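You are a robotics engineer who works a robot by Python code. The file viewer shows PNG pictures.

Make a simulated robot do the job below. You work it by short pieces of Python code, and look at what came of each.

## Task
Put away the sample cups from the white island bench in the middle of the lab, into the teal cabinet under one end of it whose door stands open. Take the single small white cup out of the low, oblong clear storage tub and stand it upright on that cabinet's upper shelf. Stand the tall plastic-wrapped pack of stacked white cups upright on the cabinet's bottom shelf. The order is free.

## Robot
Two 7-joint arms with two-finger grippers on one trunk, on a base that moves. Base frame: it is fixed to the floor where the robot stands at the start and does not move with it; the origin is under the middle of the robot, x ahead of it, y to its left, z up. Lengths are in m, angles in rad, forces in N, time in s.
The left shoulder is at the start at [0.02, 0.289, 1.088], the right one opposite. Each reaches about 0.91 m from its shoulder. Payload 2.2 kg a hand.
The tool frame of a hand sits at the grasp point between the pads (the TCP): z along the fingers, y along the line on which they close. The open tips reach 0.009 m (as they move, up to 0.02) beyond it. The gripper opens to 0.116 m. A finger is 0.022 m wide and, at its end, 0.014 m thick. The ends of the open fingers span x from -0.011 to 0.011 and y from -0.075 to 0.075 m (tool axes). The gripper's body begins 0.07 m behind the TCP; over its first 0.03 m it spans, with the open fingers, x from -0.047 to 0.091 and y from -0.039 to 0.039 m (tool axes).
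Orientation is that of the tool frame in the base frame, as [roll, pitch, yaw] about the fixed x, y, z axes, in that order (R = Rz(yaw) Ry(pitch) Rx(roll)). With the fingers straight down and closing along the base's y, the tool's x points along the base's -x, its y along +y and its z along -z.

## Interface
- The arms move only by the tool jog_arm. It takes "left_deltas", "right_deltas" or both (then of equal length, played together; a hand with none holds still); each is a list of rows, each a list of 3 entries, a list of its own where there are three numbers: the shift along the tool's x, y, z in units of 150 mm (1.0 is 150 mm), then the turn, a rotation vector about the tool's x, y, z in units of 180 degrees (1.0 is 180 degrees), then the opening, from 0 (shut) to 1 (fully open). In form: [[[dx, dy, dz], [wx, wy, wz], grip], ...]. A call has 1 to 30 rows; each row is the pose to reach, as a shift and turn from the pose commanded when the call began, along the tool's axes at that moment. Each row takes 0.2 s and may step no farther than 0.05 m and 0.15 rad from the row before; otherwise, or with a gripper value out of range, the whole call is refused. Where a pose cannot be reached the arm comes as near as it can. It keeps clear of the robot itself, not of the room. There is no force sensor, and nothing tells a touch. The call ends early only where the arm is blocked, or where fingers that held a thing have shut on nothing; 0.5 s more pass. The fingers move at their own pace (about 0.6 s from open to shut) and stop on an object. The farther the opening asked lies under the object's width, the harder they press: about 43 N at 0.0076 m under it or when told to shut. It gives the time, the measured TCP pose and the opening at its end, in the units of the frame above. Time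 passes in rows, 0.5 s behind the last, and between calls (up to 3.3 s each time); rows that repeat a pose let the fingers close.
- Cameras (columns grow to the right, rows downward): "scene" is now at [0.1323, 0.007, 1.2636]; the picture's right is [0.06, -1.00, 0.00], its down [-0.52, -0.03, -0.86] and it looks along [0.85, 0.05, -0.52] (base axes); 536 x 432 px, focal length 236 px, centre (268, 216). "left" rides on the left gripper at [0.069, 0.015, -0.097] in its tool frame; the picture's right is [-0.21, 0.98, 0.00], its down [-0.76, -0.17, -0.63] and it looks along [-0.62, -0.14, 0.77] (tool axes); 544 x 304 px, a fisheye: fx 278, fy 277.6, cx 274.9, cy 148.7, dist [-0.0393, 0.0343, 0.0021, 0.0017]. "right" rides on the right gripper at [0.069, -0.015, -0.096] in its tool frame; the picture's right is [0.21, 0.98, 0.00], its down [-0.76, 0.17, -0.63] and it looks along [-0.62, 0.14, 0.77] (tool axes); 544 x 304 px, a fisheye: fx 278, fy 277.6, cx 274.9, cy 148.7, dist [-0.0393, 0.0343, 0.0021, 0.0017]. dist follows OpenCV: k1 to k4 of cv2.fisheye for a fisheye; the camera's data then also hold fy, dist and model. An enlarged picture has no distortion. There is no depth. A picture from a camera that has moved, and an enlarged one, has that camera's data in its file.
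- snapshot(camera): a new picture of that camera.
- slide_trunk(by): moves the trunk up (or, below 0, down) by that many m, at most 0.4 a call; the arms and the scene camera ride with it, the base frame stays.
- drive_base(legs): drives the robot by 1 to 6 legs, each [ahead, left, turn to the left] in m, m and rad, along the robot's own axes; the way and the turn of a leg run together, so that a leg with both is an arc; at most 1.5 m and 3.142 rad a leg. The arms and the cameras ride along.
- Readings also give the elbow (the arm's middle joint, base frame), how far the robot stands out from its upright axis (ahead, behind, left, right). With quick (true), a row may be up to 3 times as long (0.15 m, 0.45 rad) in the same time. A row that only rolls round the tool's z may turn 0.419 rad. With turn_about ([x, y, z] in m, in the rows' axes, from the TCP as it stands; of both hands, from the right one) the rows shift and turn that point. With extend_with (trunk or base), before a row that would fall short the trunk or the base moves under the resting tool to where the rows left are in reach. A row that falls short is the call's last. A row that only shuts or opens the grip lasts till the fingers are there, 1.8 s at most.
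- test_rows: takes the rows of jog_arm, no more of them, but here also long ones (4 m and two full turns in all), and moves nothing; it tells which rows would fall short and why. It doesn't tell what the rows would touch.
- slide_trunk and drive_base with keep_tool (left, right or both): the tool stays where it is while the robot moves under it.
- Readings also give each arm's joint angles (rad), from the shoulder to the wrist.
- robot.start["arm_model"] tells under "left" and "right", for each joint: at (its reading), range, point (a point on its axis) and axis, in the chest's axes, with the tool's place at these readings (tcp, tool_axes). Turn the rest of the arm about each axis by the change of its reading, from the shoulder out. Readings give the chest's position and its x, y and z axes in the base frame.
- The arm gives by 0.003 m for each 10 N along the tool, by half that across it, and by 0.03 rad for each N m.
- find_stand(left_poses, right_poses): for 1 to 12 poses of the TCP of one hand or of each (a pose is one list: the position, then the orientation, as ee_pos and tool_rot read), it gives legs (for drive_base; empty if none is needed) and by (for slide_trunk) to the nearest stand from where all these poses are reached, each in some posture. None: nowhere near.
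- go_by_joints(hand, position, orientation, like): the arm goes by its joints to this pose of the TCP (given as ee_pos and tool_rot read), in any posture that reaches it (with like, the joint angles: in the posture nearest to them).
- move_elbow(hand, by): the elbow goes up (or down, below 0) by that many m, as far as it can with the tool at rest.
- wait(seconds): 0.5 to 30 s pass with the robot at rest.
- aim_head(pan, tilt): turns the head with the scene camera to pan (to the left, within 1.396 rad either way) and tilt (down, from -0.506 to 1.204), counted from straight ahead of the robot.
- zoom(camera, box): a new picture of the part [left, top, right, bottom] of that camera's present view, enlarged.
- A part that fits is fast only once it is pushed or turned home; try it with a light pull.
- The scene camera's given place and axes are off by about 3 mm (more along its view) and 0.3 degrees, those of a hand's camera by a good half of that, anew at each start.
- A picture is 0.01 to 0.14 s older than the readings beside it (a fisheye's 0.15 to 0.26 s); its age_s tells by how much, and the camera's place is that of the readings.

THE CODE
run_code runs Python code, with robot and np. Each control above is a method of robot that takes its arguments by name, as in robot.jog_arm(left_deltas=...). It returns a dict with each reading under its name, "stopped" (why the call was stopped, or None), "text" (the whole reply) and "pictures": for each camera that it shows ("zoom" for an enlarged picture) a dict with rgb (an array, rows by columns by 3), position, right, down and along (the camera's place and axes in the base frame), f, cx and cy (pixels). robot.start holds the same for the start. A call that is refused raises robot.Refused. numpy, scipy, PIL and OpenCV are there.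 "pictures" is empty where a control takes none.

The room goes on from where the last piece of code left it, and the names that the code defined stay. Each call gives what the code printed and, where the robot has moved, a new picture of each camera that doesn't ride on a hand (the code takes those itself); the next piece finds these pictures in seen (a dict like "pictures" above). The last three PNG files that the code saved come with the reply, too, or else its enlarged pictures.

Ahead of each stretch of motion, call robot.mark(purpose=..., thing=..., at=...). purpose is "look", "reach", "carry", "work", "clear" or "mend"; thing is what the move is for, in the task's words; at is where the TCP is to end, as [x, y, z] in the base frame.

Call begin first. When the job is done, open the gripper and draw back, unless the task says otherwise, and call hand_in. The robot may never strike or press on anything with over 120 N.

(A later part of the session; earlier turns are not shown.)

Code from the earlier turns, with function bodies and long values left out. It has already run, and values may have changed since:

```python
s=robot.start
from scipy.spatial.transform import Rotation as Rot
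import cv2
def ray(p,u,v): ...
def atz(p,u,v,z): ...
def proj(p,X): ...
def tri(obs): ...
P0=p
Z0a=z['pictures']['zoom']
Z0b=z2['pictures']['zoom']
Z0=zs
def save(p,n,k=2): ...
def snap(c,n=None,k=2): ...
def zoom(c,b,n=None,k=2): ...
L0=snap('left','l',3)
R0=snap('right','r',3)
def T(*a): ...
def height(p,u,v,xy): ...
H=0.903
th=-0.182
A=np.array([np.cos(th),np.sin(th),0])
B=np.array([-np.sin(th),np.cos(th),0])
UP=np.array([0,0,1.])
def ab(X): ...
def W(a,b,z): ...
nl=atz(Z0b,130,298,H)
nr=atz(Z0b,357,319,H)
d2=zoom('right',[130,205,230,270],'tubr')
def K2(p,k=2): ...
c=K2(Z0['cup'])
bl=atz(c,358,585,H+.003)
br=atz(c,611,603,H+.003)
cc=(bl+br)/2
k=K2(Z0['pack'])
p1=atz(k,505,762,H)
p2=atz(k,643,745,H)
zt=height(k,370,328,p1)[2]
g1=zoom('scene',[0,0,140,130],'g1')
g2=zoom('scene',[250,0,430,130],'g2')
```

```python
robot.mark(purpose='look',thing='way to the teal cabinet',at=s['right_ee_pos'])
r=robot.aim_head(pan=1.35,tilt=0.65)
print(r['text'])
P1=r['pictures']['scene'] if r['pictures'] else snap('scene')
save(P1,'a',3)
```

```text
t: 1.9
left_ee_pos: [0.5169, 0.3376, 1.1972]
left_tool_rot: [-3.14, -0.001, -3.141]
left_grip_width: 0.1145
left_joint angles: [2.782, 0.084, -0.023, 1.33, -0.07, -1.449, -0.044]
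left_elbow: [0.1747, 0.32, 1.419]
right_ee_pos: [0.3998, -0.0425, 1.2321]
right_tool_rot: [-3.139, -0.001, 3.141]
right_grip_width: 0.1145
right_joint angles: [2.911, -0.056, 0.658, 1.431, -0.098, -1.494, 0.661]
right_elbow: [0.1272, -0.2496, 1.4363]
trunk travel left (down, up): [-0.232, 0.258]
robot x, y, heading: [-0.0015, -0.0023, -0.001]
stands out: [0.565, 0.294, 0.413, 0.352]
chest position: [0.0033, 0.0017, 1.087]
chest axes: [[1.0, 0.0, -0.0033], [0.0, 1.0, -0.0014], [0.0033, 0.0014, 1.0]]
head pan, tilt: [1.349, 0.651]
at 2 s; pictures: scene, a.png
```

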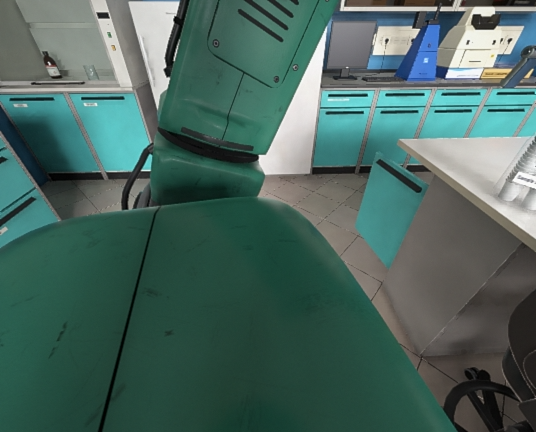

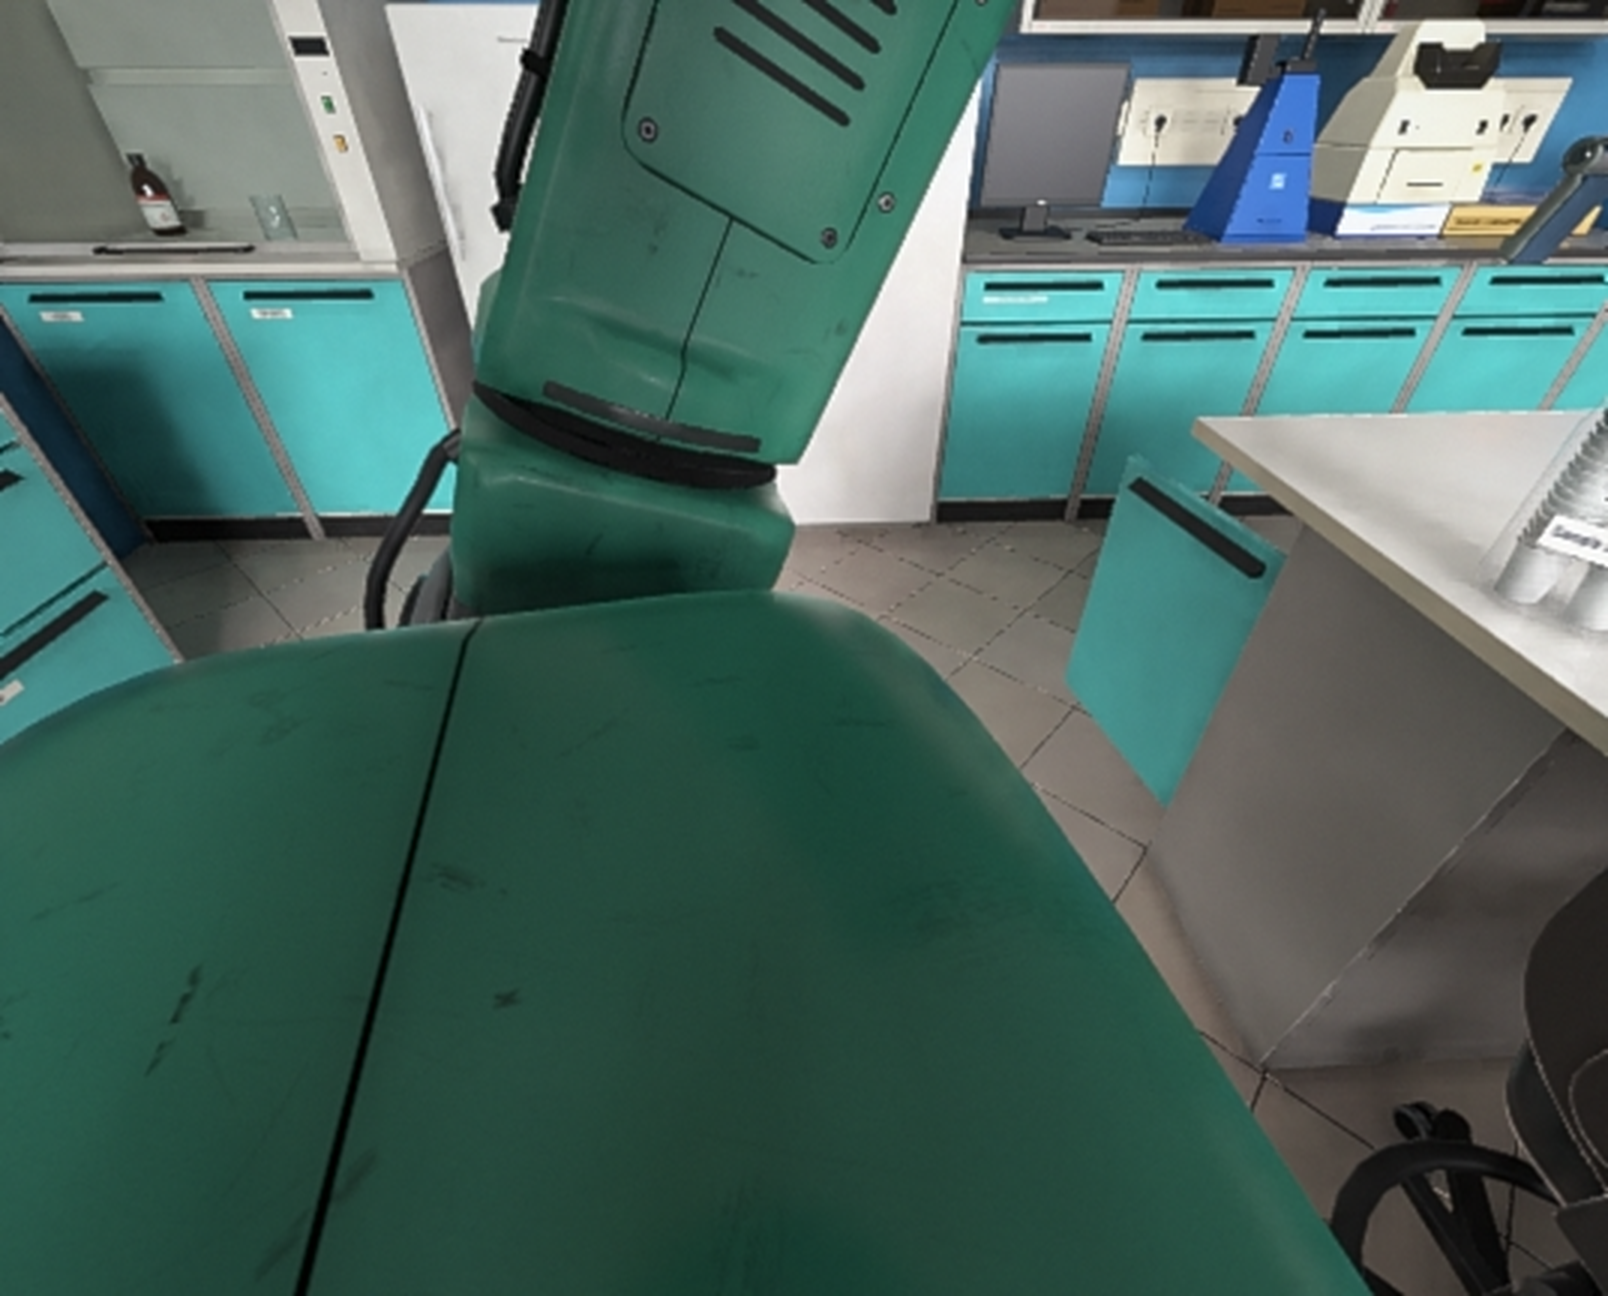

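```python
q=K2(P1,3)
for n,(u,v) in dict(fr1=(797,524),fr2=(930,522),cab=(1068,521),hood=(160,542),hood2=(440,535),wall=(120,557),c1=(1148,850),c2=(1262,1068)).items(): print(n,ab(atz(q,u,v,0)))
print('behind cab drawer gap',ab(atz(q,107,566,0.51)),ab(atz(q,107,566,0.4)),ab(atz(q,20,442,0.72)))
print('corner',ab(T((P1,1196,418,3),(P0,48,581,3),(L0,1610,371,3),(R0,1505,656,3))[0]))
print('door',ab(T((P1,1130,457,3),(Z0a,13,207,1))[0]), ab(atz(q,1130,457,.72)))
AM=s['arm_model']
def fk(side,qq,full=False):
    m=AM[side]; R=np.eye(3); t=np.zeros(3); pts=[]
    for i in range(7):
        pt=np.array(m['point'][i]);ax=np.array(m['axis'][i]);ax=ax/np.linalg.norm(ax)
        pts.append(R@pt+t)
        Ri=Rot.from_rotvec(ax*(qq[i]-m['at'][i])).as_matrix()
        t=t+R@(pt-Ri@pt); R=R@Ri
    tcp=R@np.array(m['tcp'])+t; Rt=R@np.array(m['tool_axes']).T
    return (tcp,Rt,np.array(pts)) if full else (tcp,Rt)
from scipy.optimize import least_squares
def ik(side,pos,Rm,q0,chest,Rc,w=0.01):
    p=Rc.T@(pos-chest);Rl=Rc.T@Rm; rg=np.array(AM[side]['range'])
    def f(qq):
        t,R=fk(side,qq)
        return np.r_[(t-p)*3,Rot.from_matrix(R@Rl.T).as_rotvec(),w*(qq-q0)]
    so=least_squares(f,np.clip(q0,rg[:,0]+.031,rg[:,1]-.031),bounds=(rg[:,0]+.03,rg[:,1]-.03))
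    return so.x,np.linalg.norm(so.fun[:3])/3,np.linalg.norm(so.fun[3:6])
def Rz(a): return Rot.from_euler('z',a).as_matrix()
def toolR(yaw,pitch):
    # fingers point along heading yaw, pitched down by pitch, camera below
    zz=np.array([np.cos(yaw)*np.cos(pitch),np.sin(yaw)*np.cos(pitch),-np.sin(pitch)]); y=np.array([-np.sin(yaw),np.cos(yaw),0])
    return np.c_[np.cross(y,zz),y,zz]
def pose(r,side): return np.array(r[side+'_ee_pos']),Rot.from_euler('xyz',r[side+'_tool_rot']).as_matrix()
def eul(R): return Rot.from_matrix(R).as_euler('xyz')
cupP=W(1.118,0.003,0.957);cupR=toolR(th,np.radians(56))
print(robot.find_stand(right_poses=[list(cupP)+list(eul(cupR)),list(cupP+[0,0,.12])+list(eul(cupR))])['text'])
from scipy.spatial.transform import Slerp
def sim(side,q0,chest,Rc,wps,n=8,show=True):
    t,R=fk(side,q0);p0=Rc@t+chest;R0_=Rc@R;qq=np.array(q0)
    for P,Rm in wps:
        sl=Slerp([0,1],Rot.from_matrix([R0_,Rm]));em=0
        for u in np.linspace(0,1,n+1)[1:]:
            qq,e1,e2=ik(side,p0+(P-p0)*u,sl(u).as_matrix(),qq,chest,Rc);em=max(em,e1,e2/3)
        pts=fk(side,qq,True)[2]@Rc.T+chest
        if show: print('  q',qq.round(2),'err %.3f'%em,'sh',ab(pts[1]).round(2),'el',ab(pts[3]).round(2),'wr',ab(pts[5]).round(2))
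        p0,R0_=P,Rm
    return qq
for (a0,b0,psi,dz) in [(0.08,0.1,1.2,0.1),(0.1,0.0,1.57,0.1),(0.1,0.05,1.4,0.1)]:
    print(a0,b0,psi)
    sim('right',s['right_joint angles'],W(a0,b0,1.087+dz),Rz(th+psi),[(cupP+[0,0,.14]-0.04*A,cupR),(cupP,cupR)])
```

```text
fr1 [0.1099 2.5082 0.    ]
fr2 [0.6152 2.5017 0.    ]
cab [1.1404 2.4862 0.    ]
hood [-2.216   2.4728  0.    ]
hood2 [-1.2121  2.4809  0.    ]
wall [-2.2833  2.3674  0.    ]
c1 [0.8069 0.9988 0.    ]
c2 [0.8113 0.5697 0.    ]
behind cab drawer gap [-1.3365  1.4071  0.51  ] [-1.5408  1.6009  0.4   ] [-1.4869  1.5483  0.72  ]
corner [0.6382 1.0552 0.9027]
door [0.7655 1.4582 0.6852] [0.7178 1.3683 0.72  ]
legs: [[0.375, -0.075, 0.0], [0.0, 0.0, 0.262]]
by: 0.0
0.08 0.1 1.2
  q [ 1.44  1.79  1.9   1.21 -1.97 -1.29  0.64] err 0.002 sh [0.36 0.01 1.19] el [ 0.68 -0.16  1.2 ] wr [0.96 0.   1.27]
  q [ 1.33  1.67  1.56  0.97 -1.76 -0.87  0.65] err 0.000 sh [0.36 0.01 1.19] el [ 0.7  -0.13  1.19] wr [1.   0.   1.13]
0.1 0.0 1.57
  q [ 1.83  2.21  1.8   1.39 -2.19 -1.5   0.62] err 0.213 sh [0.39 0.02 1.19] el [ 0.7  -0.17  1.14] wr [0.96 0.   1.27]
  q [ 2.    2.19  1.43  1.19 -2.21 -1.17  0.62] err 0.000 sh [0.39 0.02 1.19] el [ 0.7  -0.15  1.11] wr [1.   0.   1.13]
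0.1 0.05 1.4
  q [ 1.53  2.08  1.81  1.38 -1.98 -1.33  0.71] err 0.067 sh [0.39 0.02 1.19] el [ 0.69 -0.19  1.2 ] wr [0.96 0.   1.27]
  q [ 1.62  1.99  1.38  1.18 -1.93 -0.96  0.75] err 0.000 sh [0.39 0.02 1.19] el [ 0.71 -0.16  1.17] wr [1.   0.   1.13]
at 2 s; pictures: scene
```

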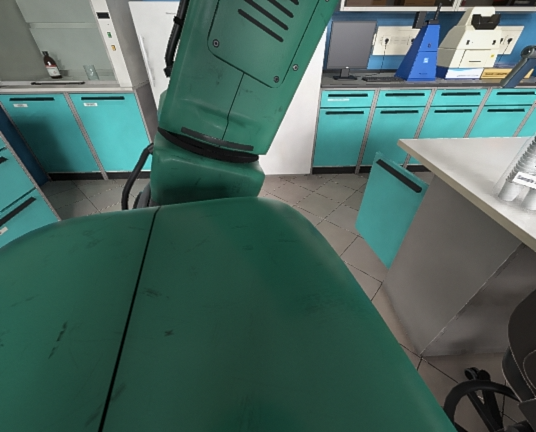

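```python
pre=cupP+np.array([0,0,.15])-0.15*A
robot.mark(purpose='reach',thing='small white cup',at=list(cupP))
r=robot.slide_trunk(by=0.10)
r=robot.drive_base(legs=[[0,0,1.02],[0.125,-0.038,0]])
print(r['text'])
r=robot.aim_head(pan=-0.85,tilt=0.5)
P2=r['pictures']['scene'];save(P2,'a',3)
from scipy.interpolate import PchipInterpolator
def mkrows(r,side,wps,v=0.045,w=0.13,g0=None,nmin=3):
    # wps: list of (pos,R,grip); smooth path through them
    p0,R0_=pose(r,side)
    if g0 is None: g0=wps[0][2]
    Ps=[p0]+[np.array(x[0]) for x in wps];Rs=Rot.from_matrix([R0_]+[x[1] for x in wps]);Gs=[g0]+[x[2] for x in wps]
    d=[max(np.linalg.norm(Ps[i+1]-Ps[i])/v,(Rs[i].inv()*Rs[i+1]).magnitude()/w,1e-2) for i in range(len(wps))]
    t=np.r_[0,np.cumsum(d)];fp=PchipInterpolator(t,np.array([ab(x) for x in Ps]));sl=Slerp(t,Rs)
    tt=np.linspace(0,t[-1],600);PP=fp(tt);RR=sl(tt)
    ds=np.maximum(np.maximum(np.linalg.norm(np.diff(PP,axis=0),axis=1)/v,(RR[:-1].inv()*RR[1:]).magnitude()/w),1e-9);S=np.r_[0,np.cumsum(ds)]
    n=max(nmin,int(np.ceil(S[-1]+1.2)))
    st=np.ones(n);st[0]=.55;st[-1]=.4
    if n>3: st[-2]=.85
    us=np.interp(np.cumsum(st)/st.sum()*S[-1],S,tt).clip(0,t[-1])
    rows=[]
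    for u in us:
        P=W(*fp(u));Rm=sl(u).as_matrix()
        rows.append([list(map(float,R0_.T@(P-p0)/.15)),list(map(float,Rot.from_matrix(R0_.T@Rm).as_rotvec()/np.pi)),float(np.interp(u,t,Gs))])
    return rows
def rep(r,side):
    P,Rm=pose(r,side);print('stopped',r['stopped'],'t',r['t'],'ab',ab(P),'rot',r[side+'_tool_rot'],'grip',r[side+'_grip_width'],'q',r[side+'_joint angles'],'elbow',ab(np.array(r[side+'_elbow'])))
rep(r,'right')
rows=mkrows(r,'right',[(W(0.68,0.33,1.25),toolR(th+0.5,np.radians(72)),0.9),(pre,cupR,0.75)],g0=1,v=0.048)
print(len(rows),robot.test_rows(right_deltas=rows)['text'])
```

```text
t: 8.2
left_ee_pos: [0.0831, 0.7033, 1.2978]
left_tool_rot: [-3.138, -0.002, -2.125]
left_grip_width: 0.1145
left_joint angles: [2.786, 0.08, -0.026, 1.333, -0.066, -1.449, -0.044]
left_elbow: [-0.0792, 0.3983, 1.5174]
right_ee_pos: [0.3455, 0.4013, 1.3314]
right_tool_rot: [-3.14, -0.001, -2.127]
right_grip_width: 0.1145
right_joint angles: [2.915, -0.054, 0.658, 1.433, -0.098, -1.494, 0.661]
right_elbow: [0.3793, 0.0599, 1.537]
trunk travel left (down, up): [-0.331, 0.159]
robot x, y, heading: [0.0999, 0.0874, 1.017]
stands out: [0.564, 0.299, 0.413, 0.352]
chest position: [0.0988, 0.0895, 1.1879]
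chest axes: [[0.5269, 0.8499, -0.0027], [-0.8499, 0.5269, -0.0014], [0.0003, 0.003, 1.0]]
head pan, tilt: [1.349, 0.651]
Traceback (most recent call last):
  File "code9", line 8, in <module>
    P2=r['pictures']['scene'];save(P2,'a',3)
       ~~~~~~~~~~~~~^^^^^^^^^
KeyError: 'scene'
at 11 s; pictures: scene
```

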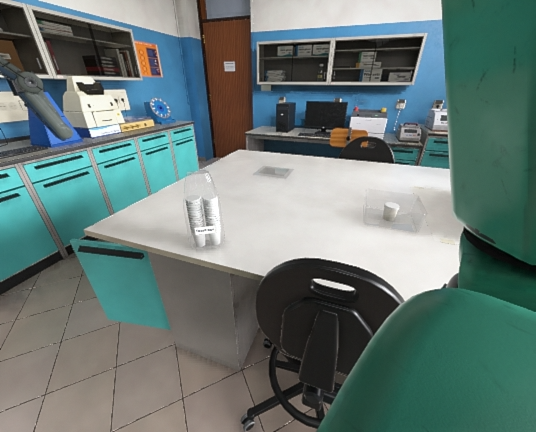

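```python
P2=seen['scene']
from scipy.interpolate import PchipInterpolator
def mkrows(r,side,wps,v=0.045,w=0.13,g0=None,nmin=3):
    p0,R0_=pose(r,side)
    if g0 is None: g0=wps[0][2]
    Ps=[p0]+[np.array(x[0]) for x in wps];Rs=Rot.from_matrix([R0_]+[x[1] for x in wps]);Gs=[g0]+[x[2] for x in wps]
    d=[max(np.linalg.norm(Ps[i+1]-Ps[i])/v,(Rs[i].inv()*Rs[i+1]).magnitude()/w,1e-2) for i in range(len(wps))]
    t=np.r_[0,np.cumsum(d)];fp=PchipInterpolator(t,np.array([ab(x) for x in Ps]));sl=Slerp(t,Rs)
    tt=np.linspace(0,t[-1],600);PP=fp(tt);RR=sl(tt)
    ds=np.maximum(np.maximum(np.linalg.norm(np.diff(PP,axis=0),axis=1)/v,(RR[:-1].inv()*RR[1:]).magnitude()/w),1e-9);S=np.r_[0,np.cumsum(ds)]
    n=max(nmin,int(np.ceil(S[-1]+1.2)))
    st=np.ones(n);st[0]=.55;st[-1]=.4
    if n>3: st[-2]=.85
    us=np.interp(np.cumsum(st)/st.sum()*S[-1],S,tt).clip(0,t[-1])
    rows=[]
    for u in us:
        P=W(*fp(u));Rm=sl(u).as_matrix()
        rows.append([list(map(float,R0_.T@(P-p0)/.15)),list(map(float,Rot.from_matrix(R0_.T@Rm).as_rotvec()/np.pi)),float(np.interp(u,t,Gs))])
    return rows
def rep(r,side):
    P,Rm=pose(r,side);print('stopped',r['stopped'],'t',r['t'],'ab',ab(P),'rot',r[side+'_tool_rot'],'grip',r[side+'_grip_width'],'q',r[side+'_joint angles'],'elbow',ab(np.array(r[side+'_elbow'])))
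rep(r,'right')
rows=mkrows(r,'right',[(W(0.68,0.33,1.25),toolR(th+0.5,np.radians(72)),0.9),(pre,cupR,0.75)],g0=1,v=0.048)
print(len(rows),robot.test_rows(right_deltas=rows)['text'])
Z2=dict(tub=zoom('scene',[355,178,435,242],'a'),pack=zoom('scene',[155,165,255,255],'b'))
```

```text
stopped None t 10.6 ab [0.266  0.4585 1.3318] rot [-3.14, -0.001, -2.127] grip 0.1145 q [2.913, -0.056, 0.658, 1.431, -0.098, -1.496, 0.661] elbow [0.3612 0.1313 1.5366]
21 every row is in reach
at 11 s; pictures: scene, a.png, b.png
```

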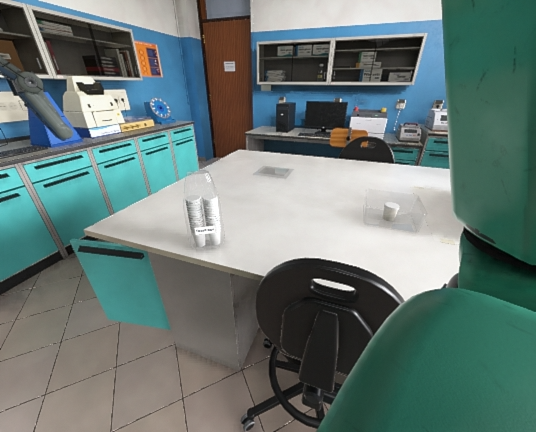

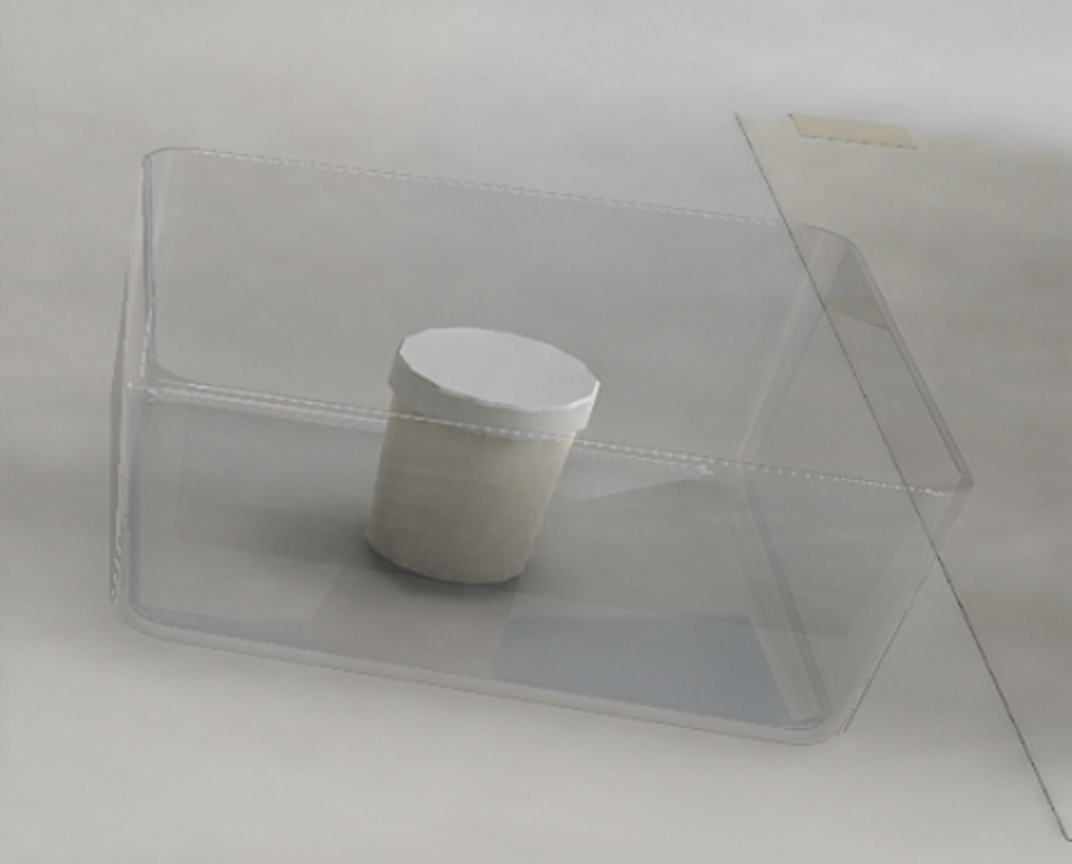

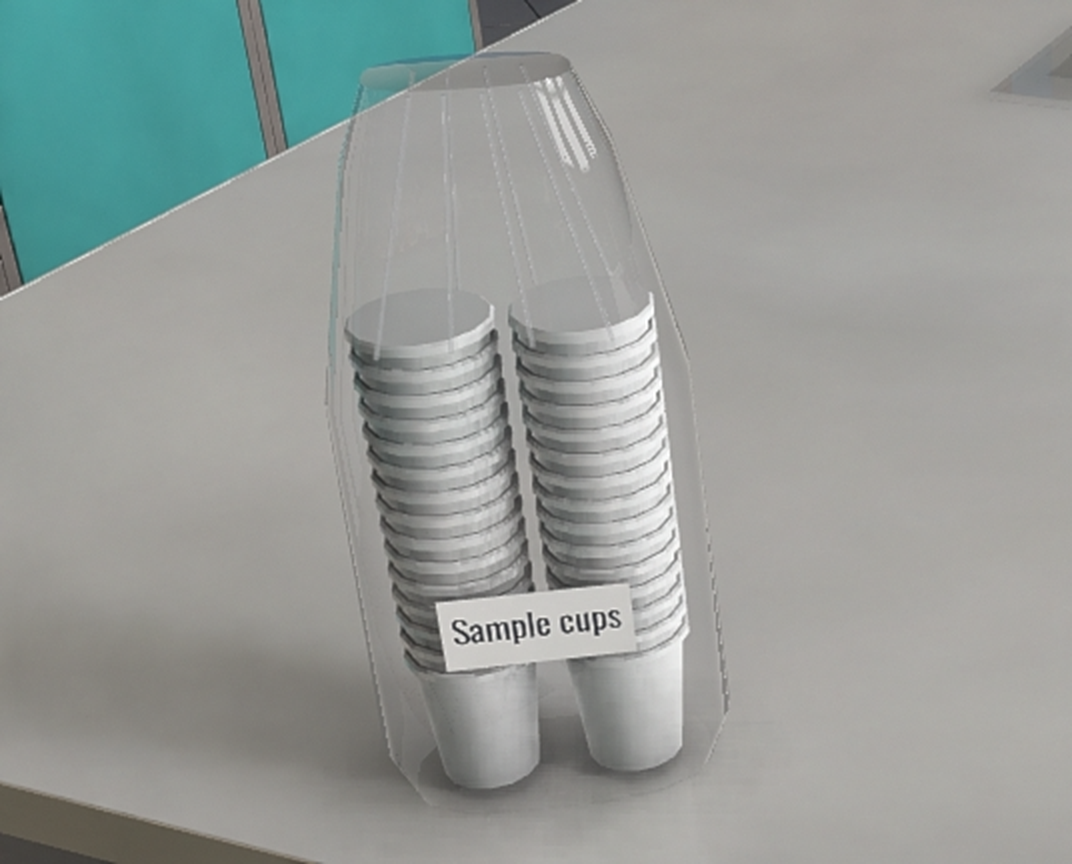

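```python
print('lid',T((Z2['tub'],500,367,2),(Z0['cup'],535,255,2)), ab(atz(K2(Z2['tub']),500,367,0.966)))
qq=sim('right',r['right_joint angles'],np.array(r['chest position']),np.array(r['chest axes']).T,[(W(0.68,0.33,1.25),toolR(th+0.5,np.radians(72))),(pre,cupR)])
robot.mark(purpose='reach',thing='small white cup',at=list(pre))
r=robot.jog_arm(right_deltas=rows);rep(r,'right')
print(r['pictures'].keys())
R1=snap('right','r',3)
```

```text
lid (array([ 1.0989, -0.1995,  0.9675]), [array([ 0.2, -0.3]), array([-0.5,  0.5])]) [1.1199 0.0022 0.966 ]
  q [ 2.94  1.01  0.59  1.87 -1.24 -1.6   1.24] err 0.000 sh [0.36 0.02 1.19] el [ 0.66 -0.03  1.39] wr [0.62 0.3  1.45]
  q [ 2.13  2.    1.54  1.73 -2.19 -1.66  0.75] err 0.012 sh [0.36 0.02 1.19] el [ 0.64 -0.21  1.12] wr [0.85 0.   1.28]
stopped None t 16.0 ab [0.9701 0.0024 1.1078] rot [-3.139, 0.592, 2.962] grip 0.0863 q [2.468, 2.019, 1.379, 1.733, -2.327, -1.791, 0.641] elbow [ 0.6485 -0.1789  1.0859]
dict_keys([])
at 16 s; pictures: scene, r.png
```

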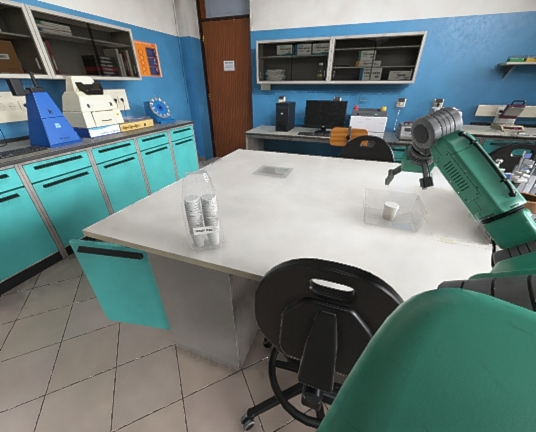

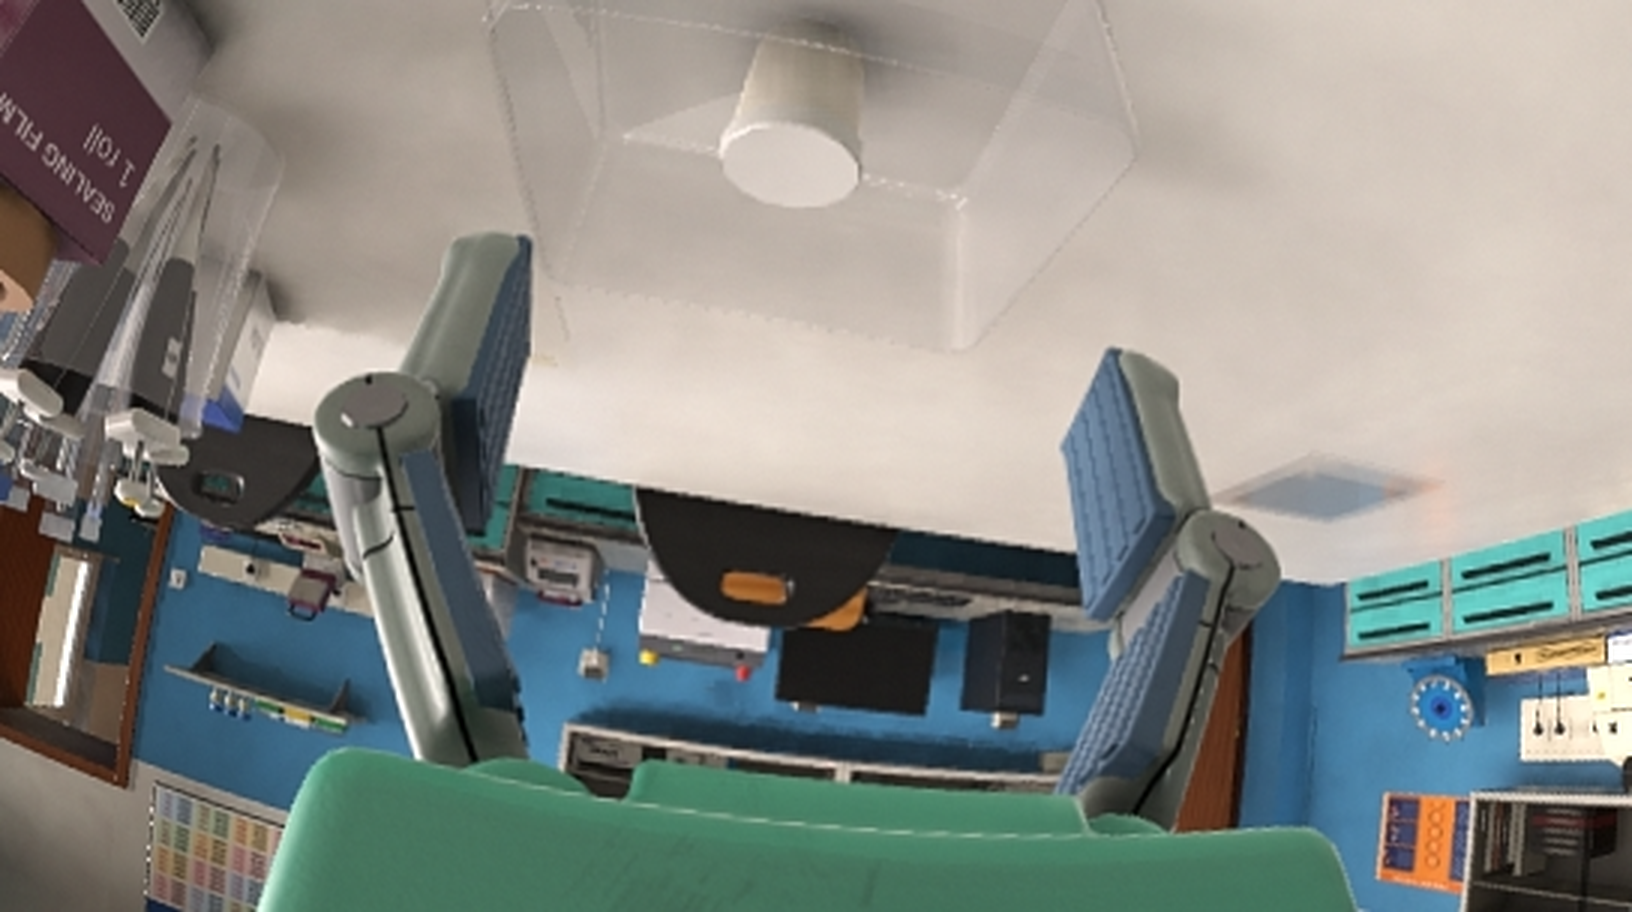

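```python
X,e=T((Z2['tub'],500,367,2),(Z0['cup'],535,255,2),(R1,790,165,3));print(ab(X),e)
for zz in (0.975,0.98,0.985,0.99):
    print(zz,'near rim',ab(atz(K2(R1,3),600,16,zz)),ab(atz(K2(R1,3),900,60,zz)),ab(atz(K2(Z2['tub']),580,440,zz)),ab(atz(K2(Z0['cup']),540,293,zz)))
    print('   far',ab(atz(K2(R1,3),760,315,zz)),ab(atz(K2(Z2['tub']),500,187,zz)))
Z3=zoom('scene',[360,105,480,235],'a')
R1z=zoom('right',[160,0,390,125],'b')
```

```text
[1.112  0.0008 0.968 ] [array([4.6, 2.8]), array([5. , 3.6]), array([3.5, 2.8])]
0.975 near rim [ 1.0382 -0.0701  0.975 ] [1.0343 0.0189 0.975 ] [ 1.057  -0.0102  0.975 ] [1.0717 0.0022 0.975 ]
   far [ 1.2245 -0.0007  0.975 ] [ 1.2429 -0.006   0.975 ]
0.98 near rim [ 1.0331 -0.0685  0.98  ] [1.0293 0.018  0.98  ] [ 1.0458 -0.0079  0.98  ] [1.0554 0.0027 0.98  ]
   far [ 1.214 -0.001  0.98 ] [ 1.2294 -0.0037  0.98  ]
0.985 near rim [ 1.028  -0.0668  0.985 ] [1.0243 0.0171 0.985 ] [ 1.0346 -0.0055  0.985 ] [1.039  0.0032 0.985 ]
   far [ 1.2036 -0.0014  0.985 ] [ 1.2158 -0.0014  0.985 ]
0.99 near rim [ 1.0228 -0.0652  0.99  ] [1.0193 0.0161 0.99  ] [ 1.0235 -0.0032  0.99  ] [1.0227 0.0037 0.99  ]
   far [ 1.1931 -0.0018  0.99  ] [1.2023 0.0009 0.99  ]
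at 16 s; pictures: a.png, b.png
```

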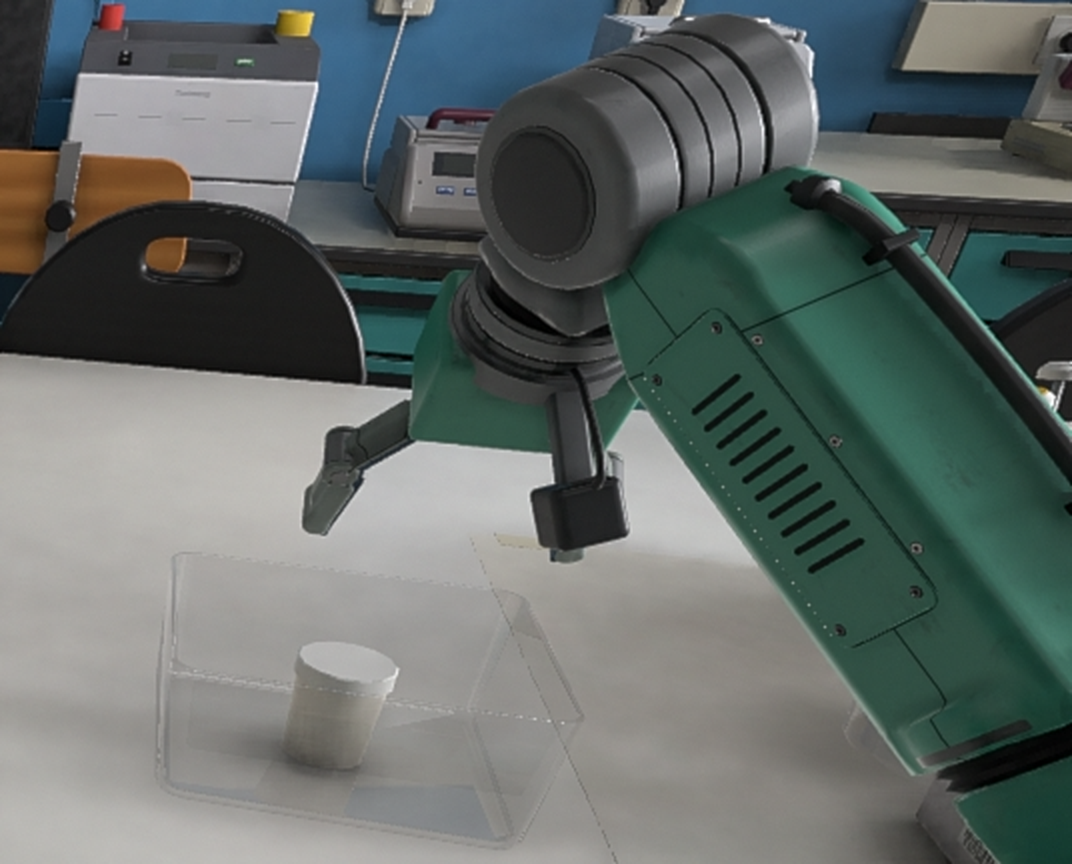

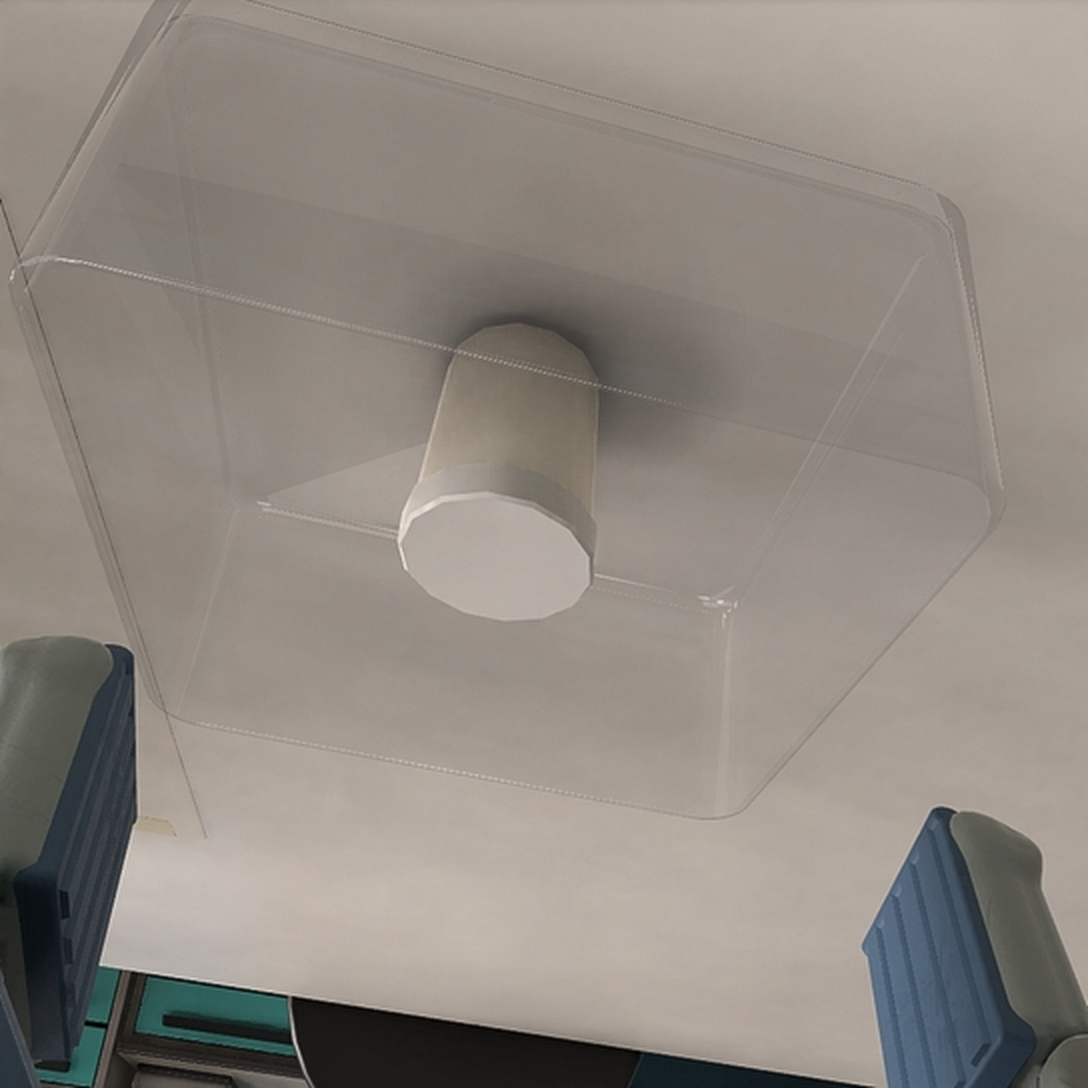

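```python
def onplane(p,u,v,P,n):
    o,d=ray(p,u,v);return o+d*((P-o)@n)/(d@n)
Pl,Rl=pose(s,'left')
for n,(u,v) in dict(near_low=(425,428),far_low=(587,433),near_top=(305,125),far_top=(505,170),knuckle=(455,473)).items():
    print(n,Rl.T@(onplane(K2(g1),u,v,Pl+Rl@[0,-0.037,0],Rl[:,1])-Pl))
Pr,Rr=pose(s,'right')
# body's front lower edge seen by the scene and the hand camera
for xx in (0.03,0.035,0.04,0.045):
    print(xx,Rr.T@(onplane(K2(g2),560,55,Pr+Rr@[xx,0,0],Rr[:,0])-Pr),Rr.T@(onplane(K2(R0,3),850,822,Pr+Rr@[xx,0,0],Rr[:,0])-Pr))
for zz in (0.965,0.968,0.971): print(ab(atz(K2(R1z),497,555,zz)),np.linalg.norm(atz(K2(R1z),398,540,zz)-atz(K2(R1z),594,572,zz)), ab(atz(K2(R1z),530,367,zz+.022)))
print(ab(atz(K2(R1z),560,82,0.905)))
```

```text
near_low [ 0.0272 -0.037  -0.0765]
far_low [-0.0188 -0.037  -0.0768]
near_top [ 0.0286 -0.037  -0.1234]
far_top [-0.0204 -0.037  -0.1237]
knuckle [ 0.0238 -0.037  -0.0688]
0.03 [ 0.03    0.0057 -0.0728] [ 0.03   -0.0054 -0.0778]
0.035 [ 0.035   0.0067 -0.072 ] [ 0.035  -0.0067 -0.0801]
0.04 [ 0.04    0.0076 -0.0711] [ 0.04   -0.008  -0.0825]
0.045 [ 0.045   0.0085 -0.0702] [ 0.045  -0.0093 -0.0849]
[ 1.111  -0.0033  0.965 ] 0.05338442759126441 [ 1.0237 -0.0063  0.987 ]
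[ 1.1069 -0.0035  0.968 ] 0.05251685834546922 [ 1.0207 -0.0065  0.99  ]
[ 1.1028 -0.0036  0.971 ] 0.051649289099674034 [ 1.0176 -0.0066  0.993 ]
[ 1.0295 -0.0093  0.905 ]
at 16 s; pictures: none, as the robot has not moved
```

```python
cupR=toolR(th,np.radians(50));cupP=W(1.111,-0.0025,0.954)
robot.mark(purpose='reach',thing='small white cup',at=list(cupP))
rows=mkrows(r,'right',[(W(1.065,-0.002,1.05),toolR(th,np.radians(52)),0.72),(W(1.101,-0.0025,0.988),cupR,0.72)],g0=.75,v=0.035)
r=robot.jog_arm(right_deltas=rows);rep(r,'right')
R2=snap('right','r',3);R2z=zoom('right',[160,0,390,170],'b');Z4=zoom('scene',[355,145,455,235],'a')
```

```text
stopped None t 17.8 ab [ 1.102  -0.001   0.9876] rot [3.137, 0.699, 2.954] grip 0.0836 q [2.512, 1.929, 0.991, 1.236, -2.335, -1.176, 0.6] elbow [ 0.6653 -0.1547  1.0933]
at 18 s; pictures: scene, r.png, b.png, a.png
```

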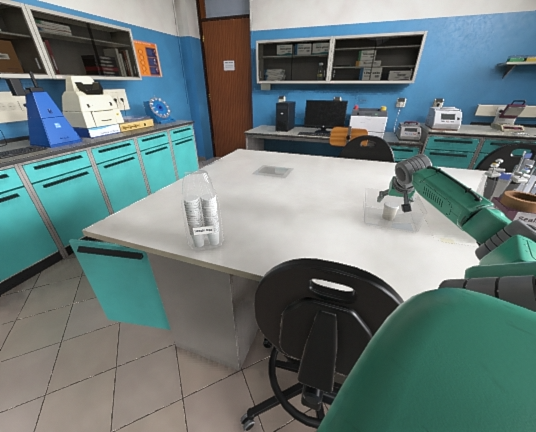

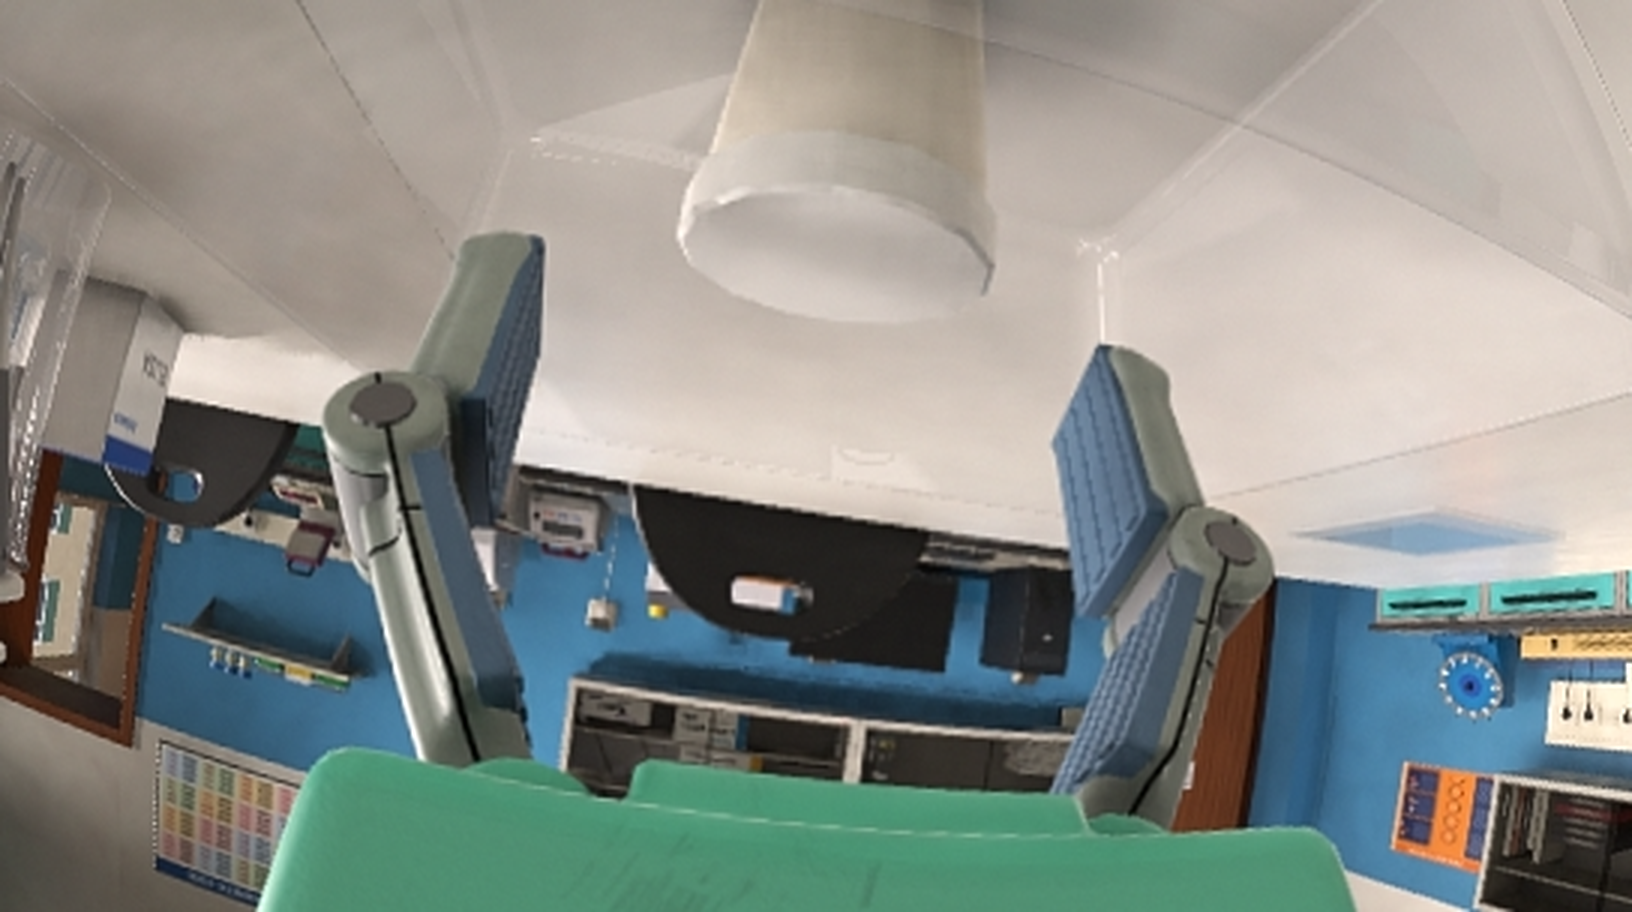

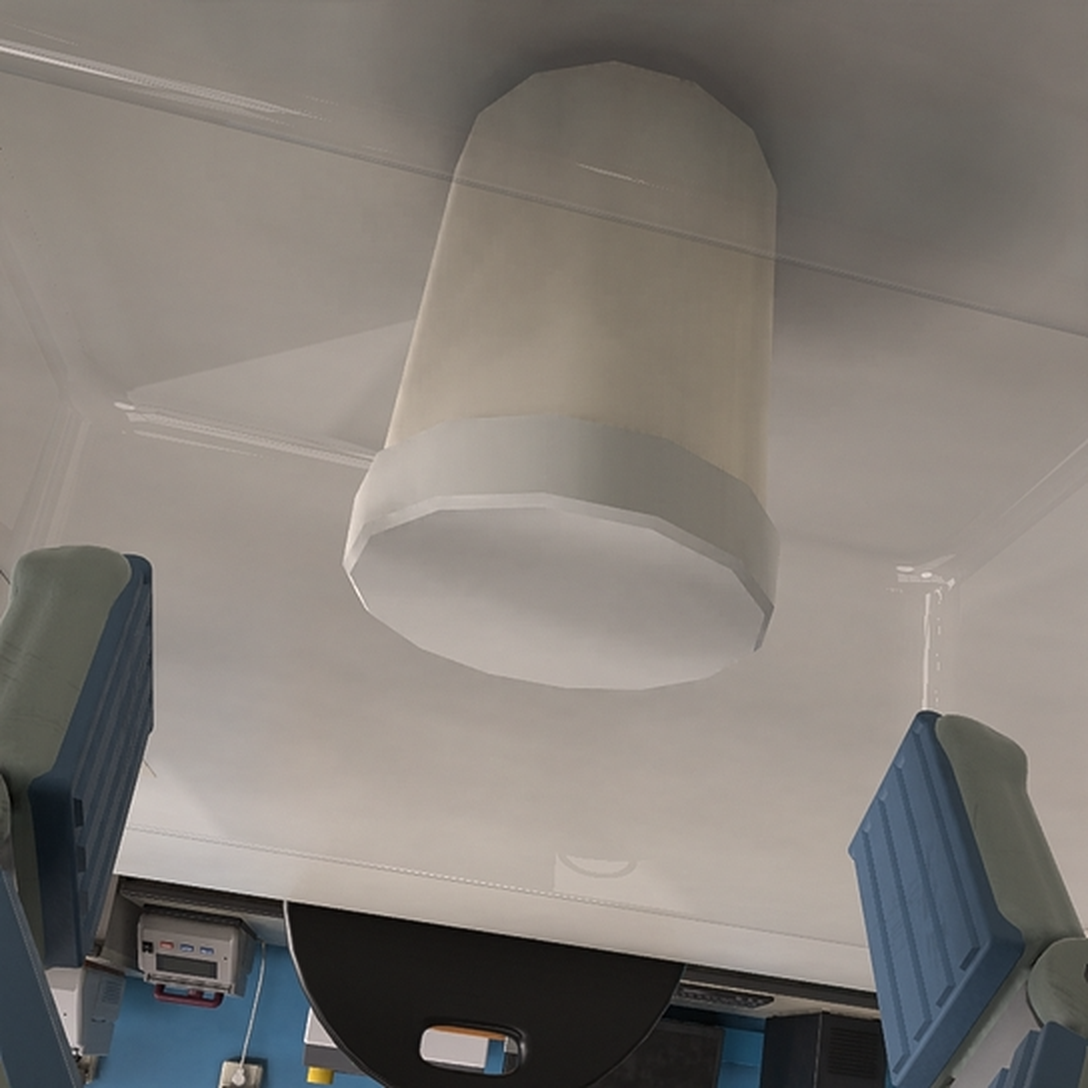

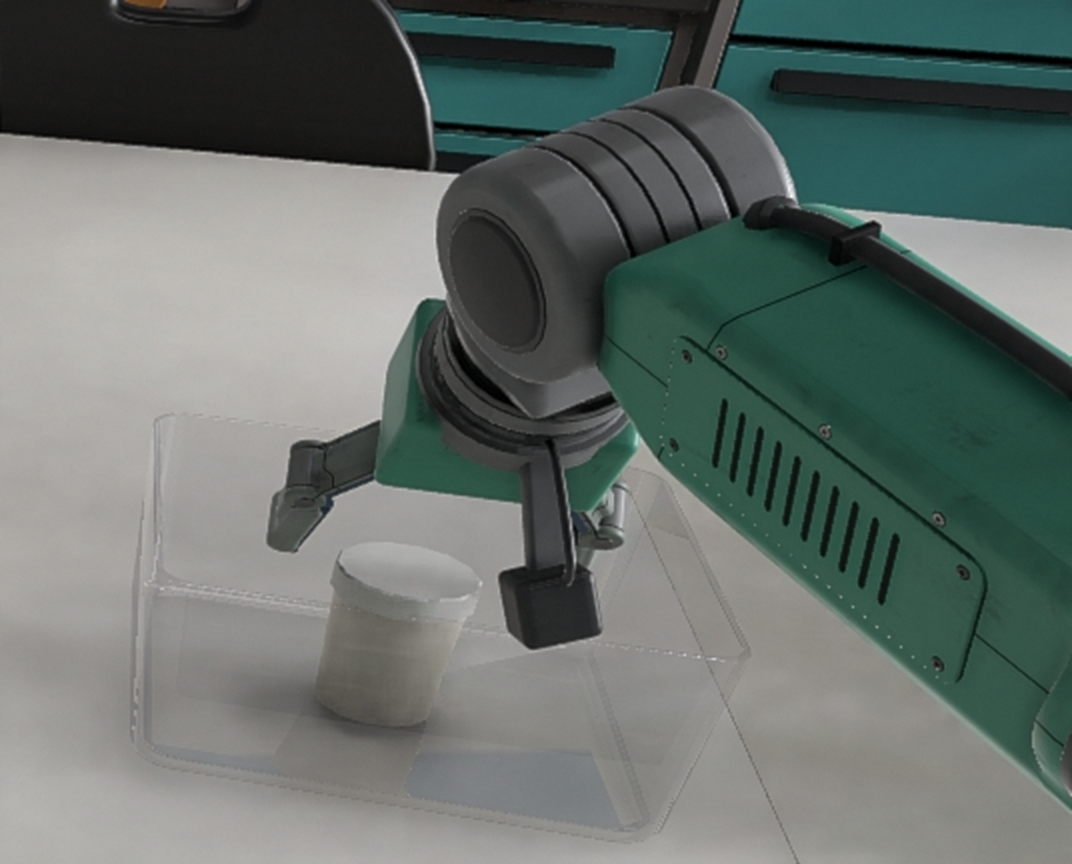

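```python
lid1=[(398,540),(416,513),(447,495),(497,492),(558,507),(590,543),(590,583),(556,611),(506,620),(452,607),(410,578)]
lid2=[(344,565),(364,520),(444,494),(544,492),(652,512),(732,556),(773,607),(755,652),(642,689),(564,687),(485,671),(414,643),(366,610)]
def circfit(sets,x0):
    def f(x):
        out=[]
        for p,pts in sets:
            t=np.linspace(0,2*np.pi,720);C=np.array([x[0]+x[3]*np.cos(t),x[1]+x[3]*np.sin(t),x[2]+0*t]).T-p['position']
            U=np.c_[p['cx']+p['f']*(C@p['right'])/(C@p['along']),p['cy']+p['f']*(C@p['down'])/(C@p['along'])]
            for uv in pts: out.append(cv2.pointPolygonTest(U.astype(np.float32),(float(uv[0]),float(uv[1])),True))
        return np.array(out)
    so=least_squares(f,x0,diff_step=None,jac=lambda x:np.array([(f(x+1e-4*e)-f(x-1e-4*e))/2e-4 for e in np.eye(4)]).T);return so.x,np.abs(so.fun).mean()
x,e=circfit([(K2(R1z),lid1),(K2(R2z),lid2)],np.r_[W(1.11,0,.968),.026]);print(ab(x[:3]),x[3],e)
cupTop=x[:3]
print('bottom front',ab(T((R1z,520,323,2),(R2z,616,61,2))[0]))
for zz in (.985,.988,.991): print(ab(atz(K2(R1z),530,367,zz)),ab(atz(K2(R2z),600,213,zz)))
print(ab(R2['position']))
```

```text
[ 1.1252 -0.0007  0.9556] 0.02935875913182654 3.581998855860302
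bottom front [ 1.0655 -0.0087  0.9323]
[ 1.0257 -0.0062  0.985 ] [ 1.0221 -0.013   0.985 ]
[ 1.0227 -0.0064  0.988 ] [ 1.0187 -0.0134  0.988 ]
[ 1.0197 -0.0065  0.991 ] [ 1.0154 -0.0137  0.991 ]
[ 0.9858 -0.0168  1.0173]
at 18 s; pictures: none, as the robot has not moved
```

```python
def cf(p,pts,zz):
    Q=np.array([ab(atz(p,u,v,zz))[:2] for u,v in pts]);M=np.c_[2*Q,np.ones(len(Q))];so=np.linalg.lstsq(M,(Q**2).sum(1),rcond=None)[0];rr=np.sqrt(so[2]+so[:2]@so[:2]);return so[:2],round(2*rr,4),round(np.std(np.linalg.norm(Q-so[:2],axis=1)),4)
for zz in (.96,.964,.966,.968): print(zz,cf(K2(R1z),lid1,zz),cf(K2(R2z),lid2,zz),ab(atz(K2(Z4),409,572,zz)),np.linalg.norm(atz(K2(Z4),336,560,zz)-atz(K2(Z4),483,583,zz)))
Pr,Rr=pose(r,'right')
print(proj(K2(Z4),Pr+Rr@[0,0.047,0.016]),proj(K2(R2z),Pr+Rr@[0.011,0.0418,0.016]),proj(K2(R2z),Pr+Rr@[0.011,-0.0418,0.016]))
```

```text
0.96 (array([ 1.1202, -0.0027]), np.float64(0.0558), np.float64(0.0009)) (array([ 1.1157, -0.0014]), np.float64(0.0558), np.float64(0.0006)) [1.1325 0.0002 0.96  ] 0.054525271322322315
0.964 (array([ 1.1147, -0.0029]), np.float64(0.0546), np.float64(0.0009)) (array([ 1.1066, -0.0024]), np.float64(0.0519), np.float64(0.0005)) [1.1232 0.0019 0.964 ] 0.053989791122741486
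0.966 (array([ 1.1119, -0.003 ]), np.float64(0.054), np.float64(0.0008)) (array([ 1.1021, -0.003 ]), np.float64(0.0499), np.float64(0.0005)) [1.1185 0.0028 0.966 ] 0.053722051022951016
0.968 (array([ 1.1092, -0.0032]), np.float64(0.0534), np.float64(0.0008)) (array([ 1.0975, -0.0035]), np.float64(0.048), np.float64(0.0005)) [1.1139 0.0036 0.968 ] 0.05345431092316066
[298.5412 540.9024] [905.2711 703.0577] [200.6513 563.1821]
at 18 s; pictures: none, as the robot has not moved
```

```python
cupP=W(1.111,-0.001,0.951)
robot.mark(purpose='reach',thing='small white cup',at=list(cupP))
rows=mkrows(r,'right',[(cupP,cupR,0.72)],v=0.018)
rows.append([rows[-1][0],rows[-1][1],0.36])
r=robot.jog_arm(right_deltas=rows);rep(r,'right')
R3=snap('right','r',2);Z5=zoom('scene',[355,145,455,235],'a')
```

```text
stopped None t 20.1 ab [ 1.1115 -0.0023  0.9503] rot [-3.141, 0.697, 2.965] grip 0.0468 q [2.519, 1.911, 0.873, 1.161, -2.297, -1.061, 0.62] elbow [ 0.6691 -0.1507  1.0996]
at 20 s; pictures: scene, r.png, a.png
```

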